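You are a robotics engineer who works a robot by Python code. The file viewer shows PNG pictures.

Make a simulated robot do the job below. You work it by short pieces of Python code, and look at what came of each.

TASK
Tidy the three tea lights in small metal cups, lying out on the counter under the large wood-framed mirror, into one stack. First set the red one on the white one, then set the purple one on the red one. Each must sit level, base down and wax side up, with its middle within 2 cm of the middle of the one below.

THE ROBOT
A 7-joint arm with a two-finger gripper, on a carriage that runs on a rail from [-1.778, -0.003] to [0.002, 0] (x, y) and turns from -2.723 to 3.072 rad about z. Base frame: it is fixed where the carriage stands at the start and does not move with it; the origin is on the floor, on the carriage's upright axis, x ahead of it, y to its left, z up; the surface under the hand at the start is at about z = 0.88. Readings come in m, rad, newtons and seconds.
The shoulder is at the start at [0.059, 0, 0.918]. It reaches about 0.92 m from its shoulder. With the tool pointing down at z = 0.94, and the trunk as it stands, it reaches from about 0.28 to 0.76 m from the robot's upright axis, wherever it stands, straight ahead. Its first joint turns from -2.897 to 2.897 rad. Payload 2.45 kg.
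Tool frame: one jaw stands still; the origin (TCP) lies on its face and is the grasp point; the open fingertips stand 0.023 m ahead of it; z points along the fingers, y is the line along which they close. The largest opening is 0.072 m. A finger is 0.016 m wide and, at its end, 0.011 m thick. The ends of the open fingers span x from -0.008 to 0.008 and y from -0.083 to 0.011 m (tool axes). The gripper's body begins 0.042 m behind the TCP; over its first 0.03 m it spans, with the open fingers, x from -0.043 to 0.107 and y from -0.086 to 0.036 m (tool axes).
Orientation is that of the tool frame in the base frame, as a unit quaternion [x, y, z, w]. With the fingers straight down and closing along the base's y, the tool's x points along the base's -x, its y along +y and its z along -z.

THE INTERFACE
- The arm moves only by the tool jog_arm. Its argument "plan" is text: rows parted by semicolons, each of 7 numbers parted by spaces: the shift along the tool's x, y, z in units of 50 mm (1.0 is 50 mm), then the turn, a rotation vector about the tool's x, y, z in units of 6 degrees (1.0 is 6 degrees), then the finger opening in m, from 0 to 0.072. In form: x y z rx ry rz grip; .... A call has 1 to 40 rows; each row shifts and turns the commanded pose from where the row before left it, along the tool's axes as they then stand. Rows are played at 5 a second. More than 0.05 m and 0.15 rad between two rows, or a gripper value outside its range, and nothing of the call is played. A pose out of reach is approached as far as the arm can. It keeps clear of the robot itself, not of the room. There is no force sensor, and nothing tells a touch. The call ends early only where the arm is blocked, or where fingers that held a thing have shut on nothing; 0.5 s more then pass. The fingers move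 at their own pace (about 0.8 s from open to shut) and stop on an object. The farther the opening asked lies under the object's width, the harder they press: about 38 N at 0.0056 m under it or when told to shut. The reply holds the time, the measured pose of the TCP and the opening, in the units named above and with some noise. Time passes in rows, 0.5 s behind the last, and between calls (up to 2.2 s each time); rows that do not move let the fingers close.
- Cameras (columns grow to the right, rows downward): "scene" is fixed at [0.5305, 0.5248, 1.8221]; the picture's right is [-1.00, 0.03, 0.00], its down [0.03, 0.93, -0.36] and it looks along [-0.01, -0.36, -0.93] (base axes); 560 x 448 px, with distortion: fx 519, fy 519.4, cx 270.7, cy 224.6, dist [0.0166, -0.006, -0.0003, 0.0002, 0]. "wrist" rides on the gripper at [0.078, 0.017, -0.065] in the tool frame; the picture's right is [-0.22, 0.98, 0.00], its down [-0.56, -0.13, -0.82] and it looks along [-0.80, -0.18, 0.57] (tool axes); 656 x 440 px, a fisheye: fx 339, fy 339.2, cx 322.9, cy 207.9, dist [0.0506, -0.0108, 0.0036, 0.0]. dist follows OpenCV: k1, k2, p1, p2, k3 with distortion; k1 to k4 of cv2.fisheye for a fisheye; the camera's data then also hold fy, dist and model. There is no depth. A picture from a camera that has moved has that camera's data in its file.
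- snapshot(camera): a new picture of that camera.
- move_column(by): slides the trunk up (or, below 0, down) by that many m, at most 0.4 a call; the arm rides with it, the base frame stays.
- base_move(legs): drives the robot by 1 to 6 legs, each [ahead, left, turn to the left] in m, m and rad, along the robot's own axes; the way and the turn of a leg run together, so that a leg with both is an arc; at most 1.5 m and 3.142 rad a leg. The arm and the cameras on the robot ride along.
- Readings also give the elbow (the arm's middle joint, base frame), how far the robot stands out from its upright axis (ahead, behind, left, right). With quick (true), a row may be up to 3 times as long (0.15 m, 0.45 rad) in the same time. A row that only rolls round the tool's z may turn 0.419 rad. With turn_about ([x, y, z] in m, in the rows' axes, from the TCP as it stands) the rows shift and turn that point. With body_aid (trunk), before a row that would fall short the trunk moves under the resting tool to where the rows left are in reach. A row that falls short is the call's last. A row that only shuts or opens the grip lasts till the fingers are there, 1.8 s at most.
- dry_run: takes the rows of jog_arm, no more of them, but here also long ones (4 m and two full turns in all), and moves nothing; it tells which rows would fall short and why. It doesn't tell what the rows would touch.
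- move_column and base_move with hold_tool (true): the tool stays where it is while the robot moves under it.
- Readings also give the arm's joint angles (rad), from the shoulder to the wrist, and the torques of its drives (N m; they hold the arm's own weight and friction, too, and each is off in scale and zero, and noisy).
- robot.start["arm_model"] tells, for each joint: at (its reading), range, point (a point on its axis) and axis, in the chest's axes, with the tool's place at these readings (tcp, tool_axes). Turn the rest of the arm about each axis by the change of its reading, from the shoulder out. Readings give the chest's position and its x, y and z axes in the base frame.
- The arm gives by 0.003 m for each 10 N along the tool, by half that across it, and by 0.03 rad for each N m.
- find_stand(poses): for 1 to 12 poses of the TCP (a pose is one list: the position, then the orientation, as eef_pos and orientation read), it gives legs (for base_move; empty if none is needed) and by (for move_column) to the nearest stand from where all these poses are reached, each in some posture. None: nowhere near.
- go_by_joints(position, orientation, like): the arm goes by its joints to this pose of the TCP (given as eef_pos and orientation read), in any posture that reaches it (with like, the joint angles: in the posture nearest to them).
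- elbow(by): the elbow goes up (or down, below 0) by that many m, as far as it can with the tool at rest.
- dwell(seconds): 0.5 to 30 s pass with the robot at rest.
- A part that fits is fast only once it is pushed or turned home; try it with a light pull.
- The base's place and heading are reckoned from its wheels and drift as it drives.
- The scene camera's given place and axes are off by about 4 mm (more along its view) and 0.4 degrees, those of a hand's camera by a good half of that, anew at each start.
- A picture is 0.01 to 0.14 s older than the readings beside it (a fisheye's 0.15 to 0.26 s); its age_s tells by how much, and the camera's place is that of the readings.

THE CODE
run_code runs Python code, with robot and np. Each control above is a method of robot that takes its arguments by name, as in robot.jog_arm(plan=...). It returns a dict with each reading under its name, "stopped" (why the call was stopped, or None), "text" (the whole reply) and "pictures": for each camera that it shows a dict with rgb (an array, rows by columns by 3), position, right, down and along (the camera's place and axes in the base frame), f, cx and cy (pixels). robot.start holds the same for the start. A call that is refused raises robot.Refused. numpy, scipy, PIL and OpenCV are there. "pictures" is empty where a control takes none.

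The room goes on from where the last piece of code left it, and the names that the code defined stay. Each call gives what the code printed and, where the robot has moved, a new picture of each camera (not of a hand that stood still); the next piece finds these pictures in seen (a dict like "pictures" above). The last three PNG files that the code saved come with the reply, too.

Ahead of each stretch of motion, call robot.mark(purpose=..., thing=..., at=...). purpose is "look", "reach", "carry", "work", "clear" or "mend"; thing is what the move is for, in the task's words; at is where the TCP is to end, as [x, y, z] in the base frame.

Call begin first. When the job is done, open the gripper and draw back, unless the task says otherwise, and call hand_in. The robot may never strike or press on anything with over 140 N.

Request:
begin()

```text
The code runs in /workdir/runs/start0.
time_s: 0.0
eef_pos: [0.389, 0.3005, 1.0797]
orientation: [0.0, 1.0, 0.0, 0.0]
opening: 0.072
joint angles: [-0.724, 0.216, 0.023, 1.611, -0.466, 1.566, 0.286]
joint torques: [1.4, -12.07, 0.67, -6.38, -0.08, 0.17, -0.16]
elbow: [0.1528, 0.0828, 1.3093]
trunk travel left (down, up): [-0.401, 0.189]
robot x, y, heading: [-0.0044, 0.0002, 0.001]
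stands out: [0.445, 1.988, 0.362, 0.219]
chest position: [-0.0, -0.001, 0.9185]
chest axes: [[1.0, 0.0, 0.0], [0.0, 1.0, 0.0], [0.0, 0.0, 1.0]]
at 0 s; pictures: scene, wrist
```

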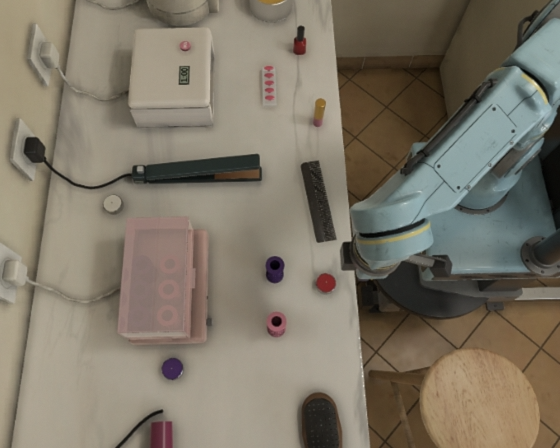

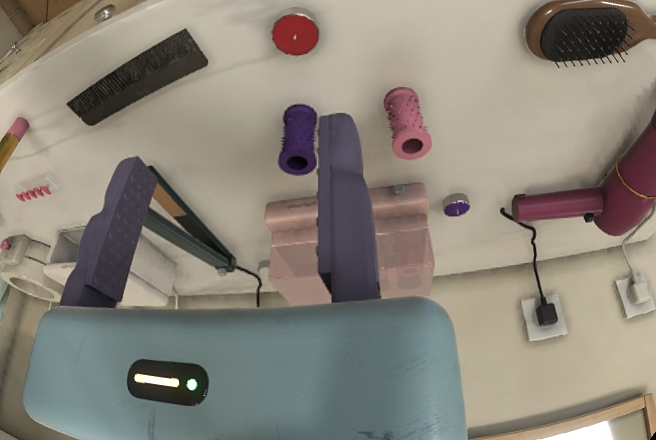

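```python
from PIL import Image
import cv2, json
s=robot.start
for k,v in s.items():
    if k not in('pictures',): print(k,v)
for k,p in s['pictures'].items():
    print(k,{a:b for a,b in p.items() if a!='rgb'})
sc=s['pictures']['scene']; wr=s['pictures']['wrist']
Image.fromarray(sc['rgb']).resize((1680,1344),Image.BICUBIC).save('sc.png')
Image.fromarray(wr['rgb']).resize((1640,1100),Image.BICUBIC).save('wr.png')
```

```text
stopped None
text time_s: 0.0
eef_pos: [0.389, 0.3005, 1.0797]
orientation: [0.0, 1.0, 0.0, 0.0]
opening: 0.072
joint angles: [-0.724, 0.216, 0.023, 1.611, -0.466, 1.566, 0.286]
joint torques: [1.4, -12.07, 0.67, -6.38, -0.08, 0.17, -0.16]
elbow: [0.1528, 0.0828, 1.3093]
trunk travel left (down, up): [-0.401, 0.189]
robot x, y, heading: [-0.0044, 0.0002, 0.001]
stands out: [0.445, 1.988, 0.362, 0.219]
chest position: [-0.0, -0.001, 0.9185]
chest axes: [[1.0, 0.0, 0.0], [0.0, 1.0, 0.0], [0.0, 0.0, 1.0]]
time_s 0.0
eef_pos [0.389, 0.3005, 1.0797]
orientation [0.0, 1.0, 0.0, 0.0]
opening 0.072
joint angles [-0.724, 0.216, 0.023, 1.611, -0.466, 1.566, 0.286]
joint torques [1.4, -12.07, 0.67, -6.38, -0.08, 0.17, -0.16]
elbow [0.1528, 0.0828, 1.3093]
trunk travel left (down, up) [-0.401, 0.189]
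robot x, y, heading [-0.0044, 0.0002, 0.001]
stands out [0.445, 1.988, 0.362, 0.219]
chest position [-0.0, -0.001, 0.9185]
chest axes [[1.0, 0.0, 0.0], [0.0, 1.0, 0.0], [0.0, 0.0, 1.0]]
arm_model {'at': [-0.72379, 0.2166, 0.02234, 1.61164, -0.46635, 1.56486, 0.28571], 'range': [[-2.86234, 2.86234], [-1.46608, 2.05949], [-2.56563, 2.56563], [0.03491, 2.56563], [-2.86234, 2.86234], [-2.86234, 2.86234], [-3.00197, 3.00197]], 'point': [[0.06, 0.0, -0.1684], [0.06, 0.0, 0.0], [0.0796, 0.0173, 0.1189], [0.1528, 0.0831, 0.3882], [0.2337, 0.1578, 0.3988], [0.3901, 0.3025, 0.3427], [0.3901, 0.3026, 0.2727]], 'axis': [[0.0, 0.0, -1.0], [-0.6622, 0.7494, 0.0], [0.161, 0.1423, 0.9766], [-0.6784, 0.7347, 0.0048], [0.7097, 0.6569, -0.2544], [-0.2437, 0.831, -0.5001], [0.0001, 0.0001, -1.0]], 'slides': [False, False, False, False, False, False, False], 'tcp': [0.3901, 0.3026, 0.1611], 'tool_axes': [[-1.0, 0.0003, -0.0001], [0.0003, 1.0, 0.0001], [0.0001, 0.0001, -1.0]]}
scene {'position': array([0.5305, 0.5248, 1.8221]), 'right': array([-0.9996,  0.0271,  0.    ]), 'down': array([ 0.0253,  0.9336, -0.3574]), 'along': array([-0.0097, -0.3573, -0.9339]), 'f': 519.0, 'cx': 270.7, 'cy': 224.6, 'fy': 519.4, 'dist': array([ 0.0166, -0.006 , -0.0003,  0.0002,  0.    ]), 'model': 'radial', 'age_s': 0.062}
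wrist {'position': array([0.3111, 0.3214, 1.1454]), 'right': array([ 2.166e-01,  9.763e-01, -7.000e-04]), 'down': array([ 0.5605, -0.1237,  0.8189]), 'along': array([ 0.7994, -0.1779, -0.574 ]), 'f': 339.0, 'cx': 322.9, 'cy': 207.9, 'fy': 339.2, 'dist': array([ 0.0506, -0.0108,  0.0036,  0.    ]), 'model': 'fisheye', 'age_s': 0.18}
at 0 s; pictures: sc.png, wr.png
```

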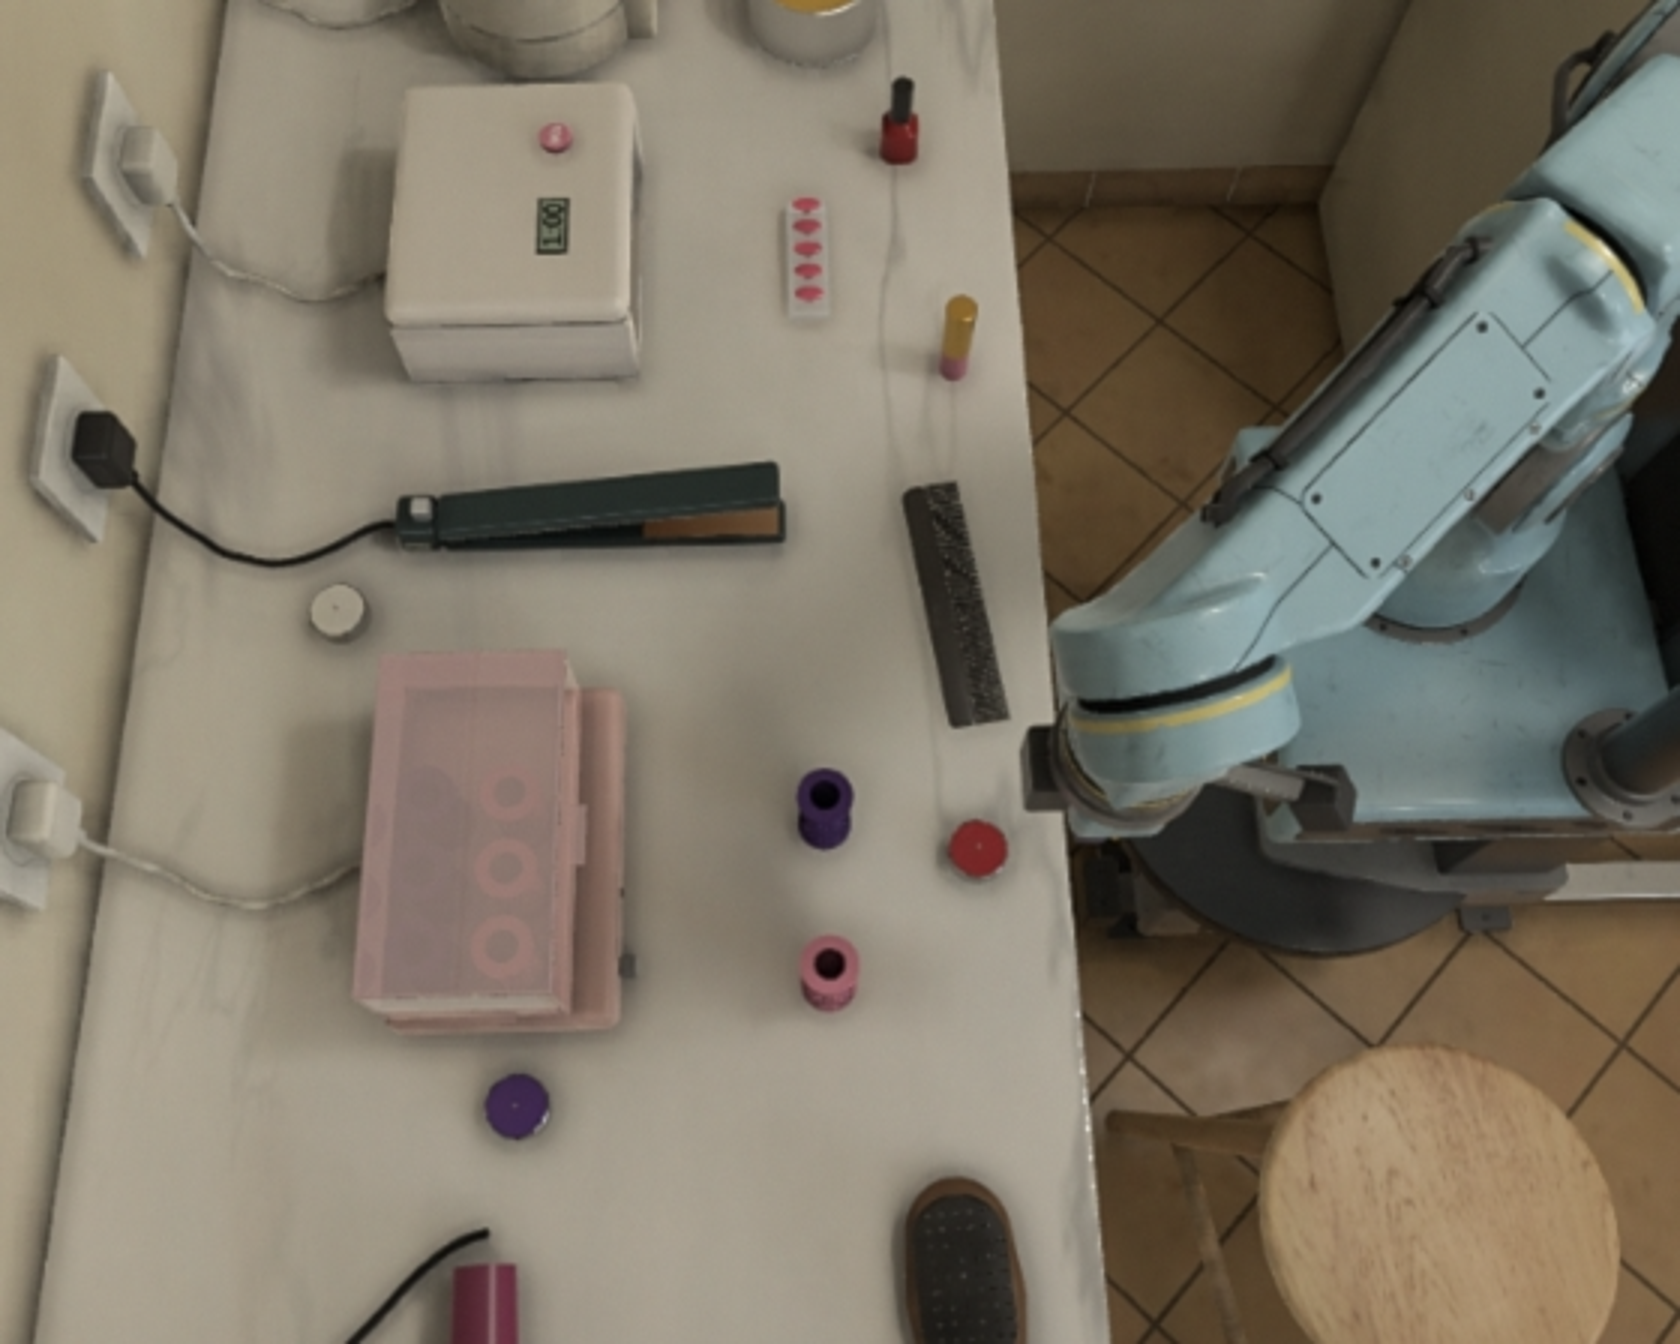

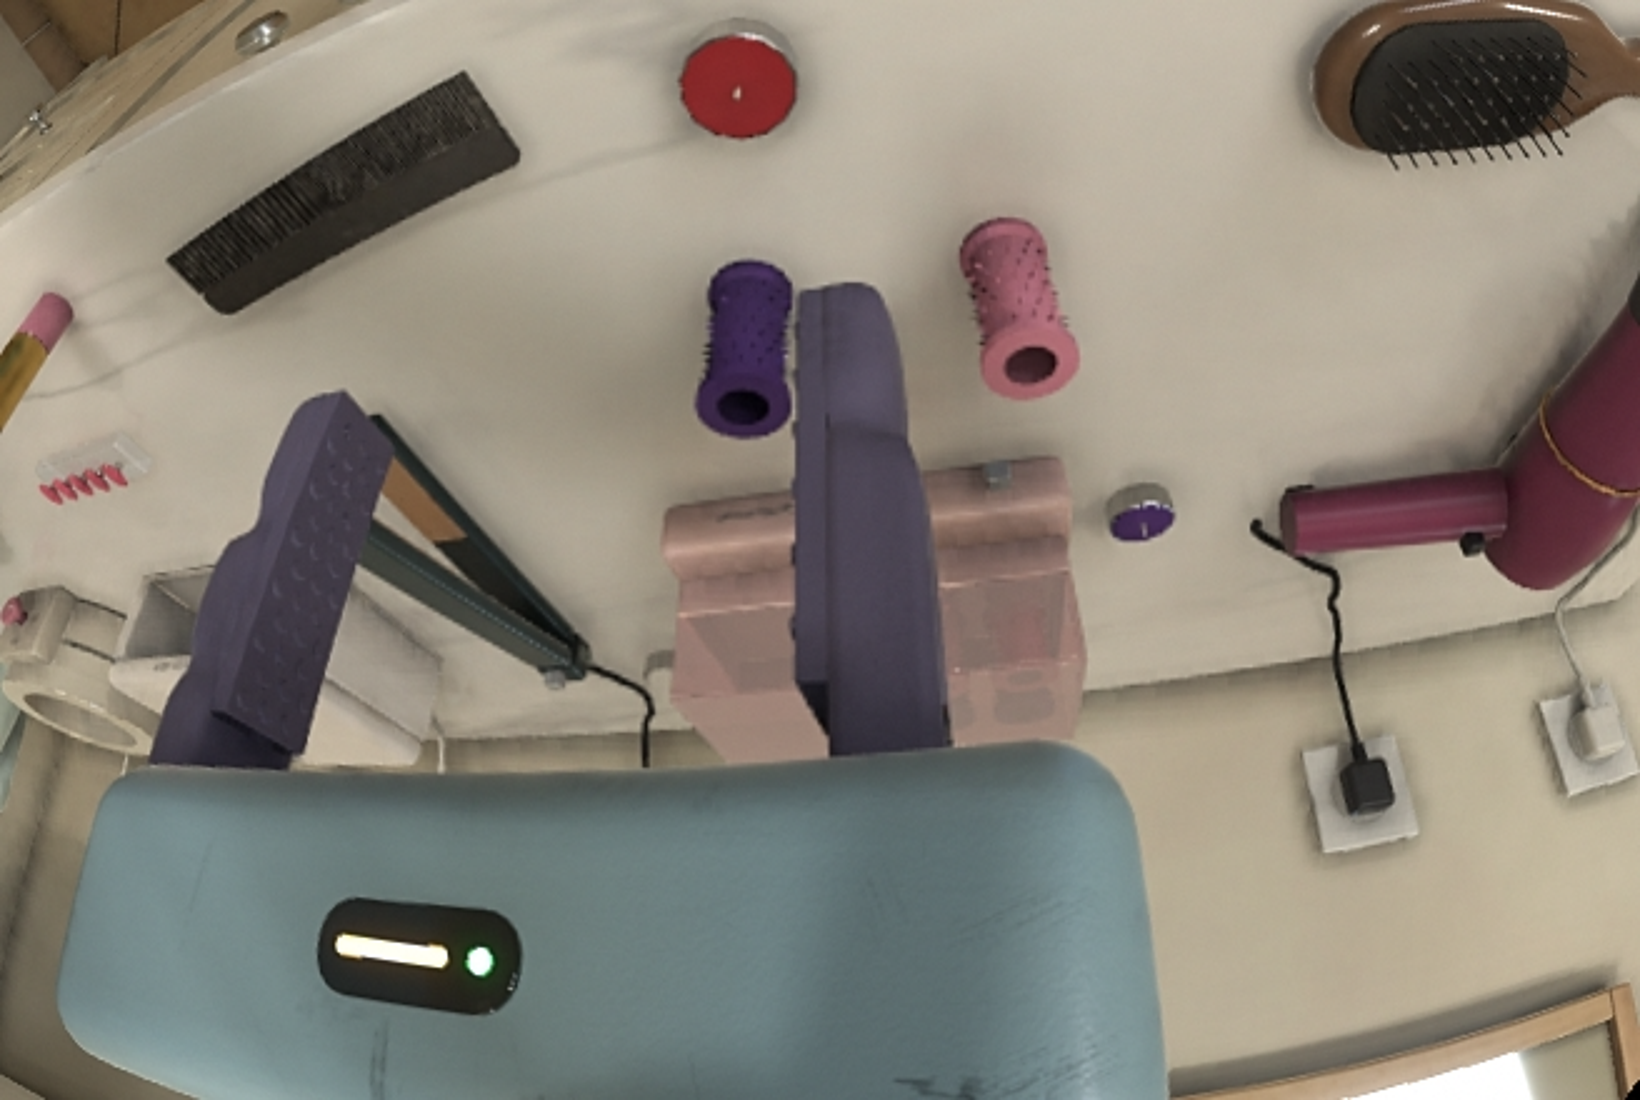

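```python
from scipy.spatial.transform import Rotation as Rot
np.set_printoptions(precision=4,suppress=True,linewidth=150)
def Kof(c): return np.array([[c['f'],0,c['cx']],[0,c['fy'],c['cy']],[0,0,1.]])
def Rof(c):
    M=np.array([c['right'],c['down'],c['along']],float).T
    u,_,vt=np.linalg.svd(M); return u@vt
def ray(c,uv):
    p=np.array(uv,float).reshape(-1,1,2)
    if c['model']=='fisheye': n=cv2.fisheye.undistortPoints(p,Kof(c),np.array(c['dist'],float))
    else: n=cv2.undistortPoints(p,Kof(c),np.array(c['dist'],float))
    n=n.reshape(-1,2); d=np.c_[n,np.ones(len(n))]@Rof(c).T
    d/=np.linalg.norm(d,axis=1)[:,None]
    return d if np.ndim(uv)>1 else d[0]
def proj(c,P):
    Q=(np.array(P,float).reshape(-1,3)-c['position'])@Rof(c)
    if c['model']=='fisheye':
        r=np.hypot(Q[:,0],Q[:,1]); th=np.arctan2(r,Q[:,2]); k=c['dist']
        td=th*(1+k[0]*th**2+k[1]*th**4+k[2]*th**6+k[3]*th**8)
        uv=np.c_[c['f']*td*Q[:,0]/r+c['cx'],c['fy']*td*Q[:,1]/r+c['cy']]
    else: uv=cv2.projectPoints(Q,np.zeros(3),np.zeros(3),Kof(c),np.array(c['dist'],float))[0].reshape(-1,2)
    return uv if np.ndim(P)>1 else uv[0]
def onz(c,uv,z):
    d=ray(c,uv); o=np.array(c['position'])
    return o+d*((z-o[2])/d[...,2])[...,None]
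def tri(obs):
    A=np.zeros((3,3));b=np.zeros(3);L=[]
    for c,uv in obs:
        d=ray(c,uv);M=np.eye(3)-np.outer(d,d);A+=M;b+=M@c['position'];L.append((M,c['position']))
    P=np.linalg.solve(A,b); return P,[round(float(np.linalg.norm(M@(P-o))),4) for M,o in L]
def crop(c,u,v,r=25,k=12):
    M=np.array([[1/k,0,u-r],[0,1/k,v-r]],float)
    return cv2.warpAffine(c['rgb'],M,(2*r*k,2*r*k),flags=cv2.INTER_CUBIC|cv2.WARP_INVERSE_MAP)
S=lambda x,y:((x+.5)/3-.5,(y+.5)/3-.5)
W=lambda x,y:((x+.5)/2.5-.5,(y+.5)/2.5-.5)
print('red',tri([(sc,S(978,848)),(wr,W(738,87))]))
print('purple',tri([(sc,S(517,1105)),(wr,W(1142,521))]))
print('roller purple top',tri([(sc,S(825,795)),(wr,W(743,407))]))
print('roller pink top',tri([(sc,S(829,964)),(wr,W(1030,364))]))
print('white',onz(sc,S(337,610),0.895))
print('straight btn',tri([(sc,S(420,506)),(wr,W(555,682))]))
a=np.hstack([crop(sc,325,283),crop(sc,172,368),crop(sc,112,203)])
b=np.hstack([crop(wr,295,32,30,10),crop(wr,456,205,30,10),crop(wr,265,270,30,10)])
Image.fromarray(np.vstack([a,b])).save('c.png')
```

```text
red (array([0.4238, 0.2799, 0.8957]), [0.0062, 0.0062])
purple (array([0.701 , 0.4252, 0.8918]), [0.0052, 0.0052])
roller purple top (array([0.5162, 0.2586, 0.9455]), [0.006, 0.006])
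roller pink top (array([0.5188, 0.3573, 0.9409]), [0.0058, 0.0058])
white [0.8276 0.117  0.895 ]
straight btn (array([0.7709, 0.0512, 0.9198]), [0.0046, 0.0046])
at 0 s; pictures: c.png
```

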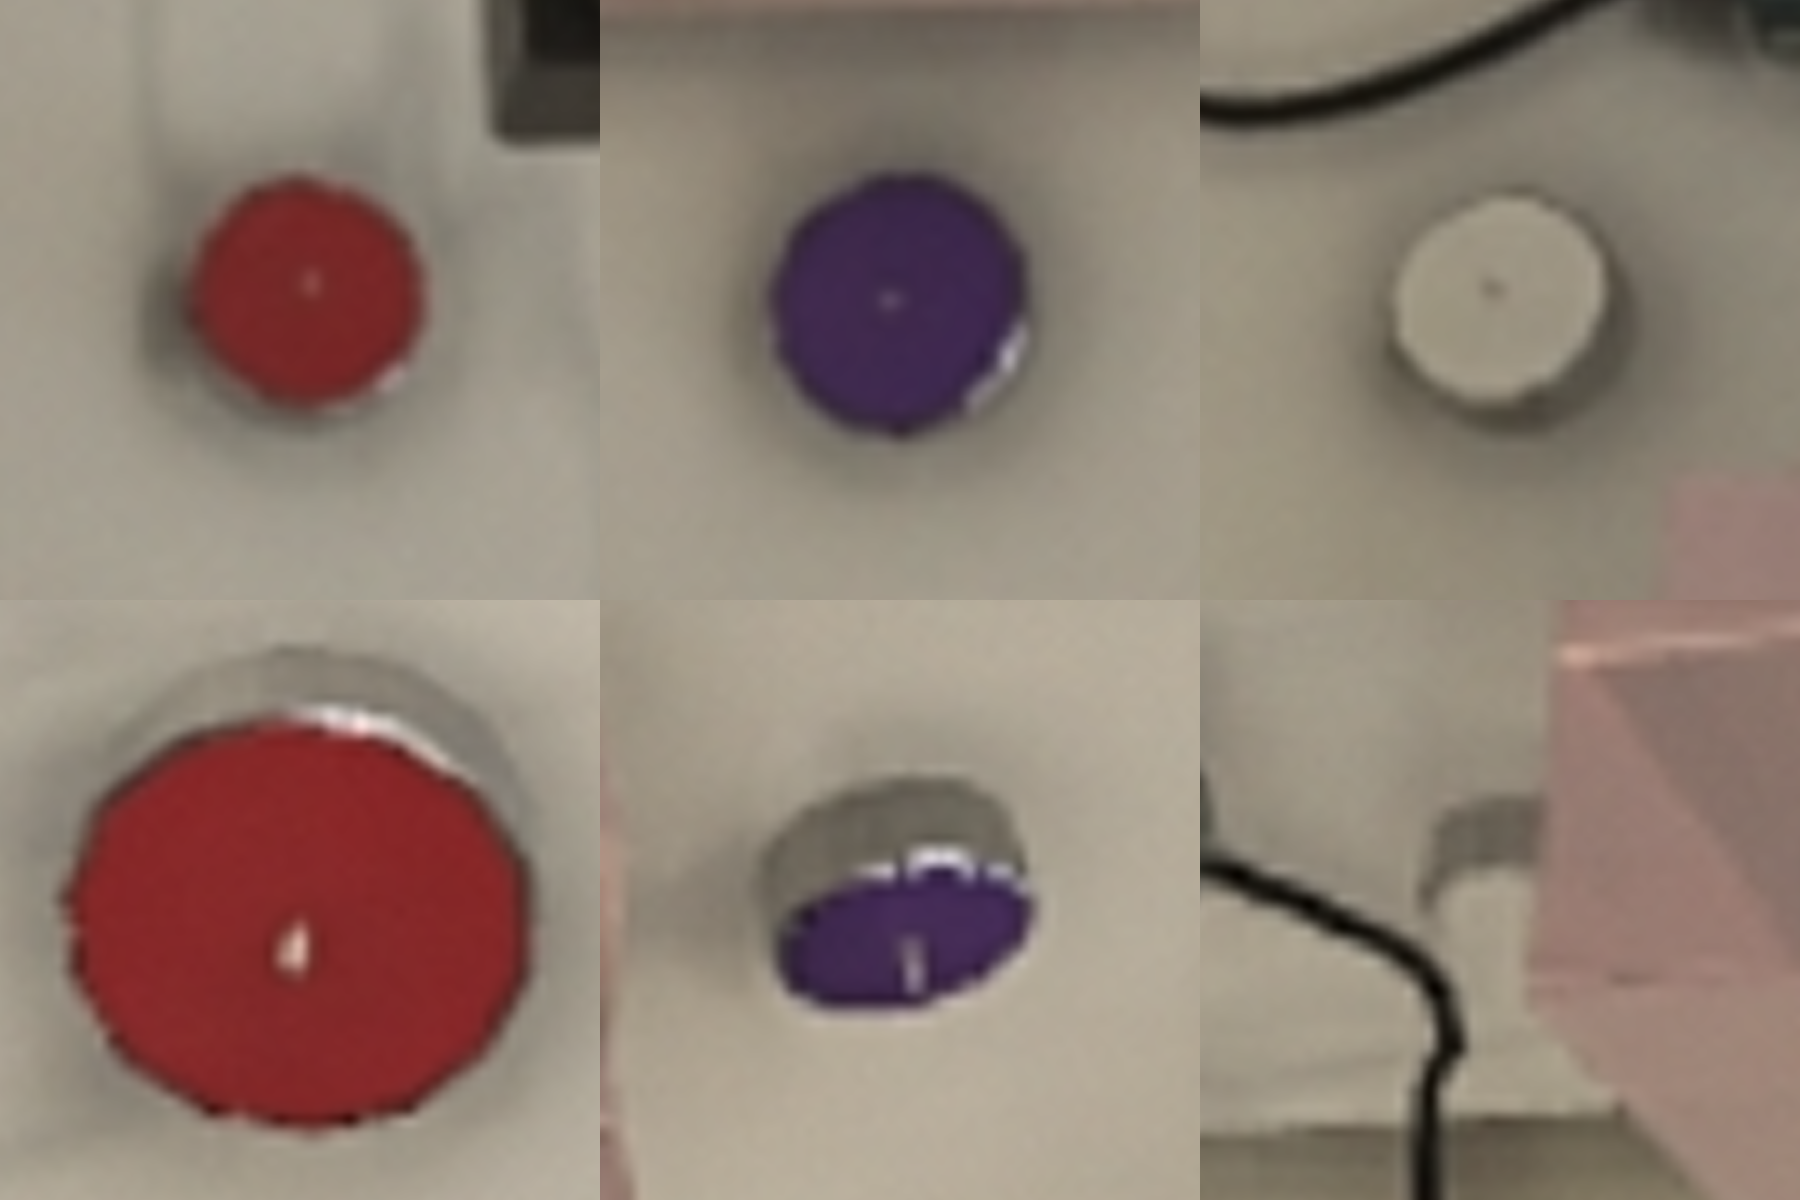

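```python
def crop2(c,u0,v0,u1,v1,k):
    M=np.array([[1/k,0,u0],[0,1/k,v0]],float)
    return cv2.warpAffine(c['rgb'],M,(int((u1-u0)*k),int((v1-v0)*k)),flags=cv2.INTER_CUBIC|cv2.WARP_INVERSE_MAP)
def avg(cam,n=6):
    ps=[robot.snapshot(camera=cam)['pictures'][cam] for i in range(n)]
    c=dict(ps[-1]); c['rgb']=np.mean([p['rgb'] for p in ps],0).round().astype(np.uint8)
    for k in('position','right','down','along'): c[k]=np.mean([p[k] for p in ps],0)
    return c
sc0=avg('scene');wr0=avg('wrist')
print({k:v for k,v in wr0.items() if k!='rgb'})
Image.fromarray(crop2(sc0,60,150,240,400,6)).save('a.png')
Image.fromarray(crop2(wr0,220,160,490,320,6)).save('b.png')
```

```text
{'position': array([0.3111, 0.3214, 1.1454]), 'right': array([ 0.2166,  0.9763, -0.0007]), 'down': array([ 0.5605, -0.1237,  0.8189]), 'along': array([ 0.7994, -0.1779, -0.574 ]), 'f': 339.0, 'cx': 322.9, 'cy': 207.9, 'fy': 339.2, 'dist': array([ 0.0506, -0.0108,  0.0036,  0.    ]), 'model': 'fisheye', 'age_s': 0.18}
at 0 s; pictures: a.png, b.png
```

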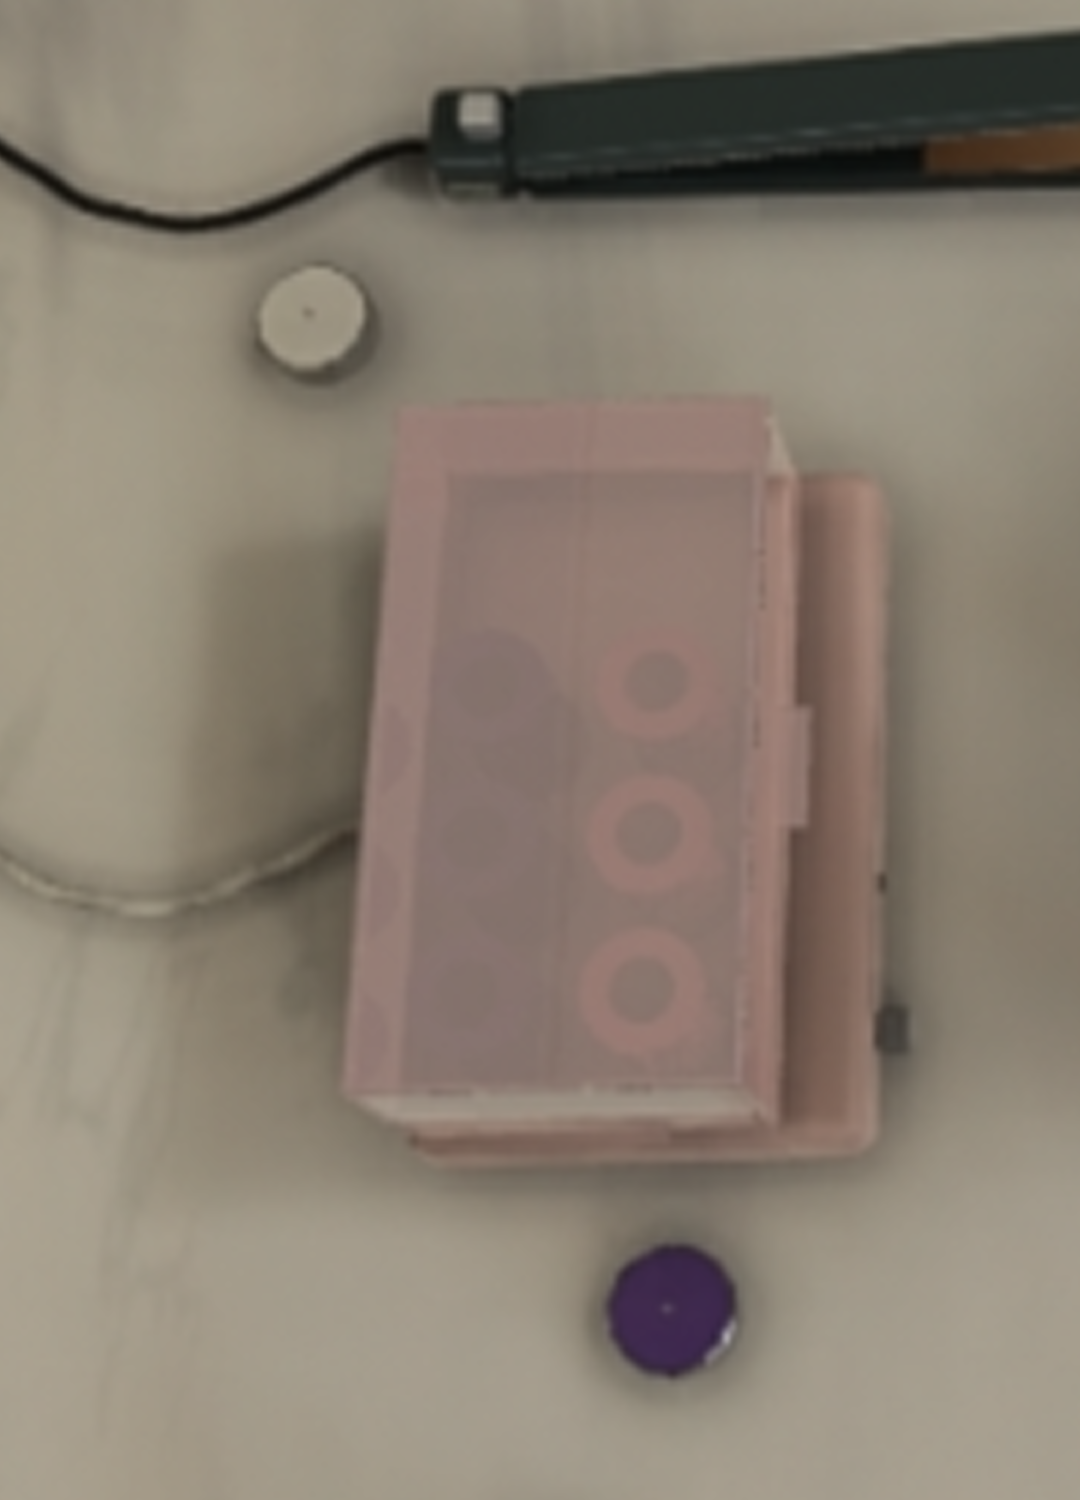

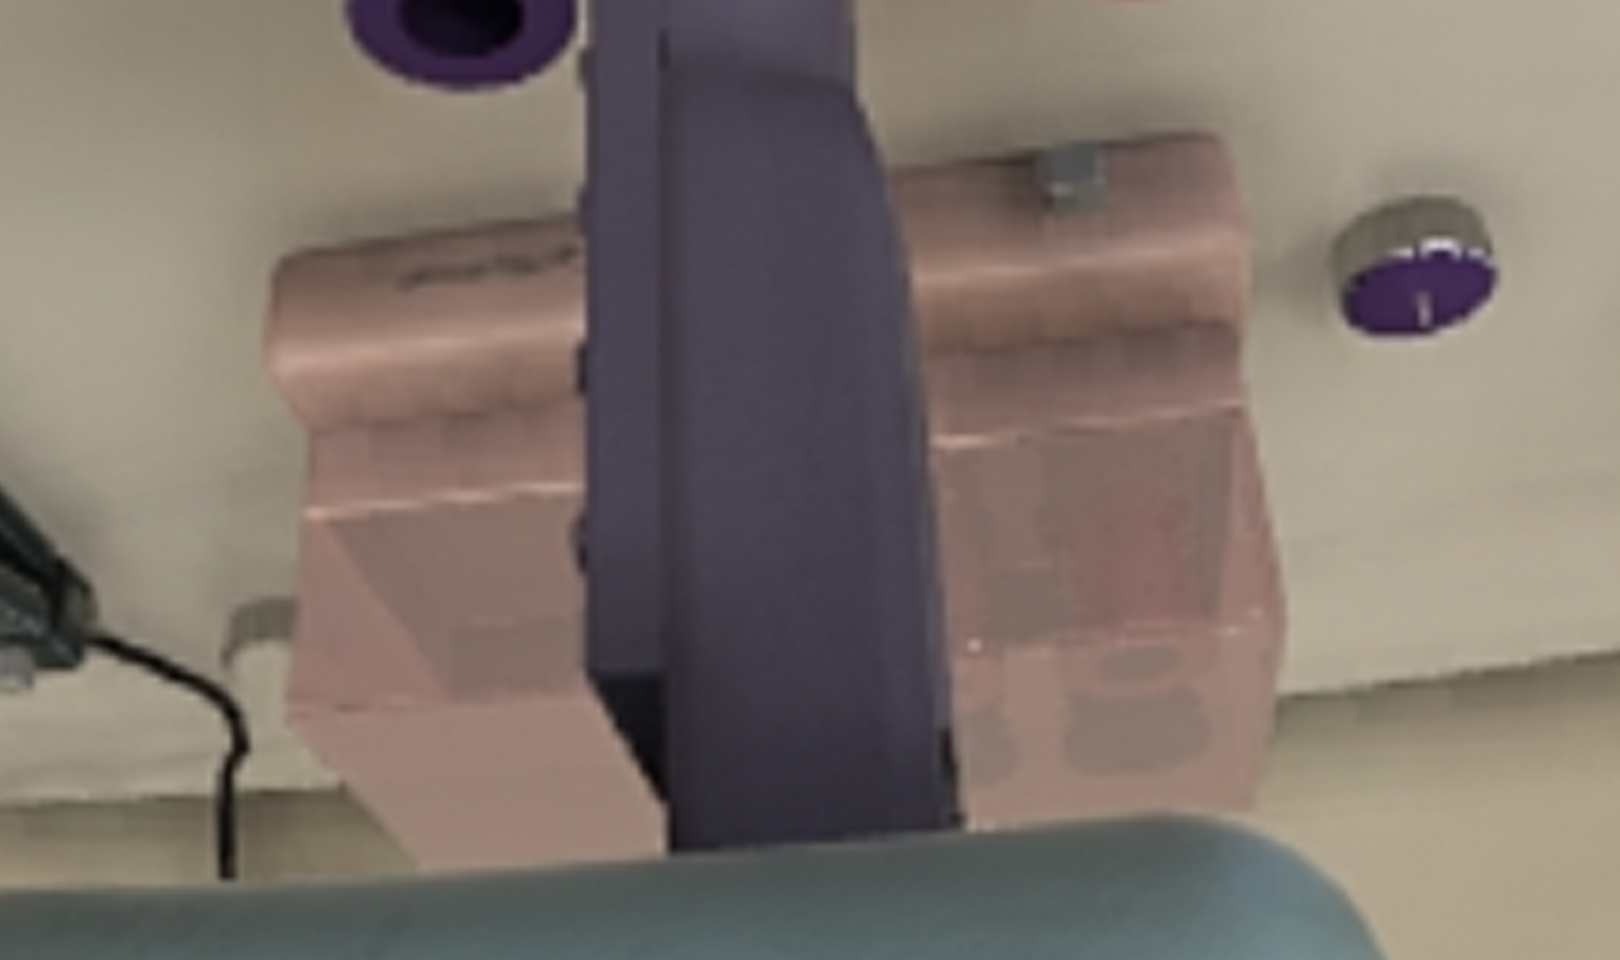

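```python
A=lambda x,y:(60+x/6,150+y/6); B=lambda x,y:(220+x/6,160+y/6)
print('box top front -y',tri([(sc0,A(770,398)),(wr0,B(287,718))]))
print('box top front +y',tri([(sc0,A(745,1090)),(wr0,B(1285,622))]))
print('lid low front -y',tri([(sc0,A(797,475)),(wr0,B(305,515))]))
print('lid low front +y',tri([(sc0,A(778,1120)),(wr0,B(1243,402))]))
print('switch',tri([(sc0,A(893,1030)),(wr0,B(1072,190))]))
for z in (1.0,1.02):
    print(z,onz(sc0,np.array([A(398,408),A(770,398),A(745,1090),A(345,1095)]),z))
print('wall', onz(sc0,np.array([S(225,0),S(150,570),S(100,880),S(35,1340)]),0.88))
print('wall w', onz(wr0,np.array([W(450,742),W(640,735),W(1100,692),W(1300,660)]),0.88))
print('edge', onz(sc0,np.array([S(995,0),S(1045,600),S(1100,1200)]),0.88))
print('straightener', onz(sc0,np.array([S(400,548),S(785,542)]),0.88),tri([(sc,S(776,463)),(wr,W(345,520))]))
print('cable', onz(sc0,np.array([S(390,527),S(330,548),S(270,563),S(200,540)]),0.885))
print('lamp',onz(sc0,np.array([S(410,380),S(638,378)]),0.88), onz(sc0,np.array([S(386,320),S(630,318)]),0.97))
def quat(R): return Rot.from_matrix(R).as_quat().round(5).tolist()
R0=np.diag([-1.,1,-1])
def ori(yaw,tilt,roll=0):
    # tilt: fingers lean away from the robot
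    return Rot.from_euler('z',yaw,degrees=True).as_matrix()@Rot.from_euler('y',-tilt,degrees=True).as_matrix()@R0@Rot.from_euler('z',roll,degrees=True).as_matrix()
for t in (0,10,15,20,25,30,40):
    r=robot.find_stand(poses=[[0.828,0.135,0.93]+quat(ori(0,t))]); print(t,r['text'])
```

```text
box top front -y (array([0.6634, 0.1805, 0.9861]), [0.005, 0.005])
box top front +y (array([0.667 , 0.3772, 0.984 ]), [0.0066, 0.0066])
lid low front -y (array([0.6615, 0.1843, 0.9404]), [0.0079, 0.0079])
lid low front +y (array([0.6654, 0.3772, 0.9357]), [0.0072, 0.0072])
switch (array([0.6371, 0.3471, 0.8995]), [0.0061, 0.0061])
1.0 [[0.7673 0.1916 1.    ]
 [0.662  0.1914 1.    ]
 [0.6627 0.3865 1.    ]
 [0.7671 0.3848 1.    ]]
1.02 [[0.7616 0.1997 1.02  ]
 [0.6588 0.1995 1.02  ]
 [0.6595 0.3898 1.02  ]
 [0.7613 0.3882 1.02  ]]
wall [[ 0.9596 -0.405   0.88  ]
 [ 0.9583  0.0782  0.88  ]
 [ 0.9628  0.2875  0.88  ]
 [ 0.9626  0.5471  0.88  ]]
wall w [[ 0.9746 -0.186   0.88  ]
 [ 0.9747  0.0199  0.88  ]
 [ 0.971   0.4197  0.88  ]
 [ 0.9642  0.5926  0.88  ]]
edge [[ 0.365  -0.3899  0.88  ]
 [ 0.3664  0.1158  0.88  ]
 [ 0.3652  0.4906  0.88  ]]
straightener [[0.7941 0.0664 0.88  ]
 [0.537  0.0688 0.88  ]] (array([0.5437, 0.05  , 0.9458]), [0.0051, 0.0051])
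cable [[0.8004 0.0531 0.885 ]
 [0.839  0.0676 0.885 ]
 [0.8777 0.0775 0.885 ]
 [0.9257 0.0595 0.885 ]]
lamp [[ 0.7957 -0.063   0.88  ]
 [ 0.6369 -0.0605  0.88  ]] [[ 0.7885 -0.0516  0.97  ]
 [ 0.6324 -0.0491  0.97  ]]
0 legs: None
by: None
10 legs: None
by: None
15 legs: None
by: None
20 legs: None
by: None
25 legs: None
by: None
30 legs: []
by: 0.1
40 legs: []
by: 0.1
at 0 s; pictures: scene, wrist
```

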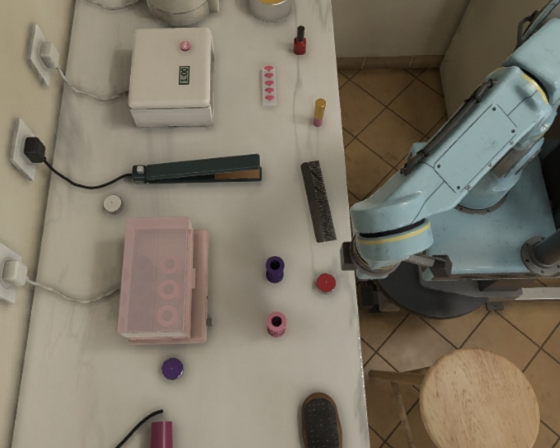

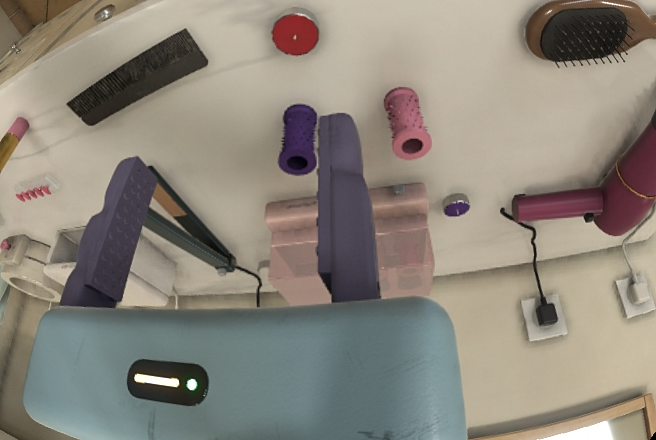

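```python
tcp0=np.array(s['eef_pos'])
pts=np.array([W(120,778),W(300,770),W(600,768),W(900,752),W(1060,742)])
P=onz(wr0,pts,tcp0[2]+0.042); print((P-tcp0)@R0)
def onx(c,uv,x):
    d=ray(c,uv); o=np.array(c['position']); return o+d*((x-o[0])/d[...,0])[...,None]
for xx in (0.02,0.025):
    print(xx,(onx(wr0,np.array([W(100,810),W(60,1000),W(250,1095),W(1130,820),W(1165,1090)]),tcp0[0]-xx)-tcp0)@R0)
print('finger',(onx(wr0,np.array([W(803,290),W(825,290),W(875,287),W(905,440),W(945,740),W(830,750),W(800,682),W(343,392),W(215,712),W(150,765)]),tcp0[0]-0.008)-tcp0)@R0)
im=crop2(sc0,320,150,500,330,7).copy()
def drawbox(im,c,lo,hi,T,R,off,k,col):
    import itertools
    C=np.array(list(itertools.product(*zip(lo,hi))))
    for i in range(8):
        for j in range(i):
            if (C[i]!=C[j]).sum()==1:
                L=np.linspace(C[i],C[j],10)@R.T+T
                uv=((proj(c,L)-off)*k).astype(np.int32); cv2.polylines(im,[uv],False,col,1,cv2.LINE_AA)
im=np.clip(im*1.4,0,255).astype(np.uint8)
Image.fromarray(im).save('b.png')
drawbox(im,sc0,[-.043,-.086,-.072],[.107,.036,-.042],tcp0,R0,(320,150),7,(255,0,0))
for z in (0,0.042,0.11,0.1816):
    uv=(proj(sc0,tcp0+[0,0,z])-(320,150))*7; cv2.circle(im,tuple(int(a) for a in uv),4,(0,255,0),-1)
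Image.fromarray(im).save('a.png')
```

```text
[[ 0.0037 -0.0959 -0.042 ]
 [ 0.0108 -0.0504 -0.042 ]
 [ 0.0111 -0.0131 -0.042 ]
 [ 0.0105  0.0138 -0.042 ]
 [ 0.0089  0.0271 -0.042 ]]
0.02 [[ 0.02   -0.0725 -0.0512]
 [ 0.02   -0.0714 -0.0728]
 [ 0.02   -0.0394 -0.0752]
 [ 0.02    0.0302 -0.052 ]
 [ 0.02    0.0304 -0.07  ]]
0.025 [[ 0.025  -0.0644 -0.0524]
 [ 0.025  -0.0634 -0.0722]
 [ 0.025  -0.0342 -0.0744]
 [ 0.025   0.0294 -0.0532]
 [ 0.025   0.0296 -0.0696]]
finger [[ 0.008   0.0046  0.0215]
 [ 0.008   0.0076  0.0207]
 [ 0.008   0.0141  0.0197]
 [ 0.008   0.016  -0.0065]
 [ 0.008   0.0174 -0.0404]
 [ 0.008   0.0073 -0.0404]
 [ 0.008   0.0046 -0.0335]
 [ 0.008  -0.0701  0.0207]
 [ 0.008  -0.072  -0.0336]
 [ 0.008  -0.0828 -0.0412]]
at 0 s; pictures: b.png, a.png
```

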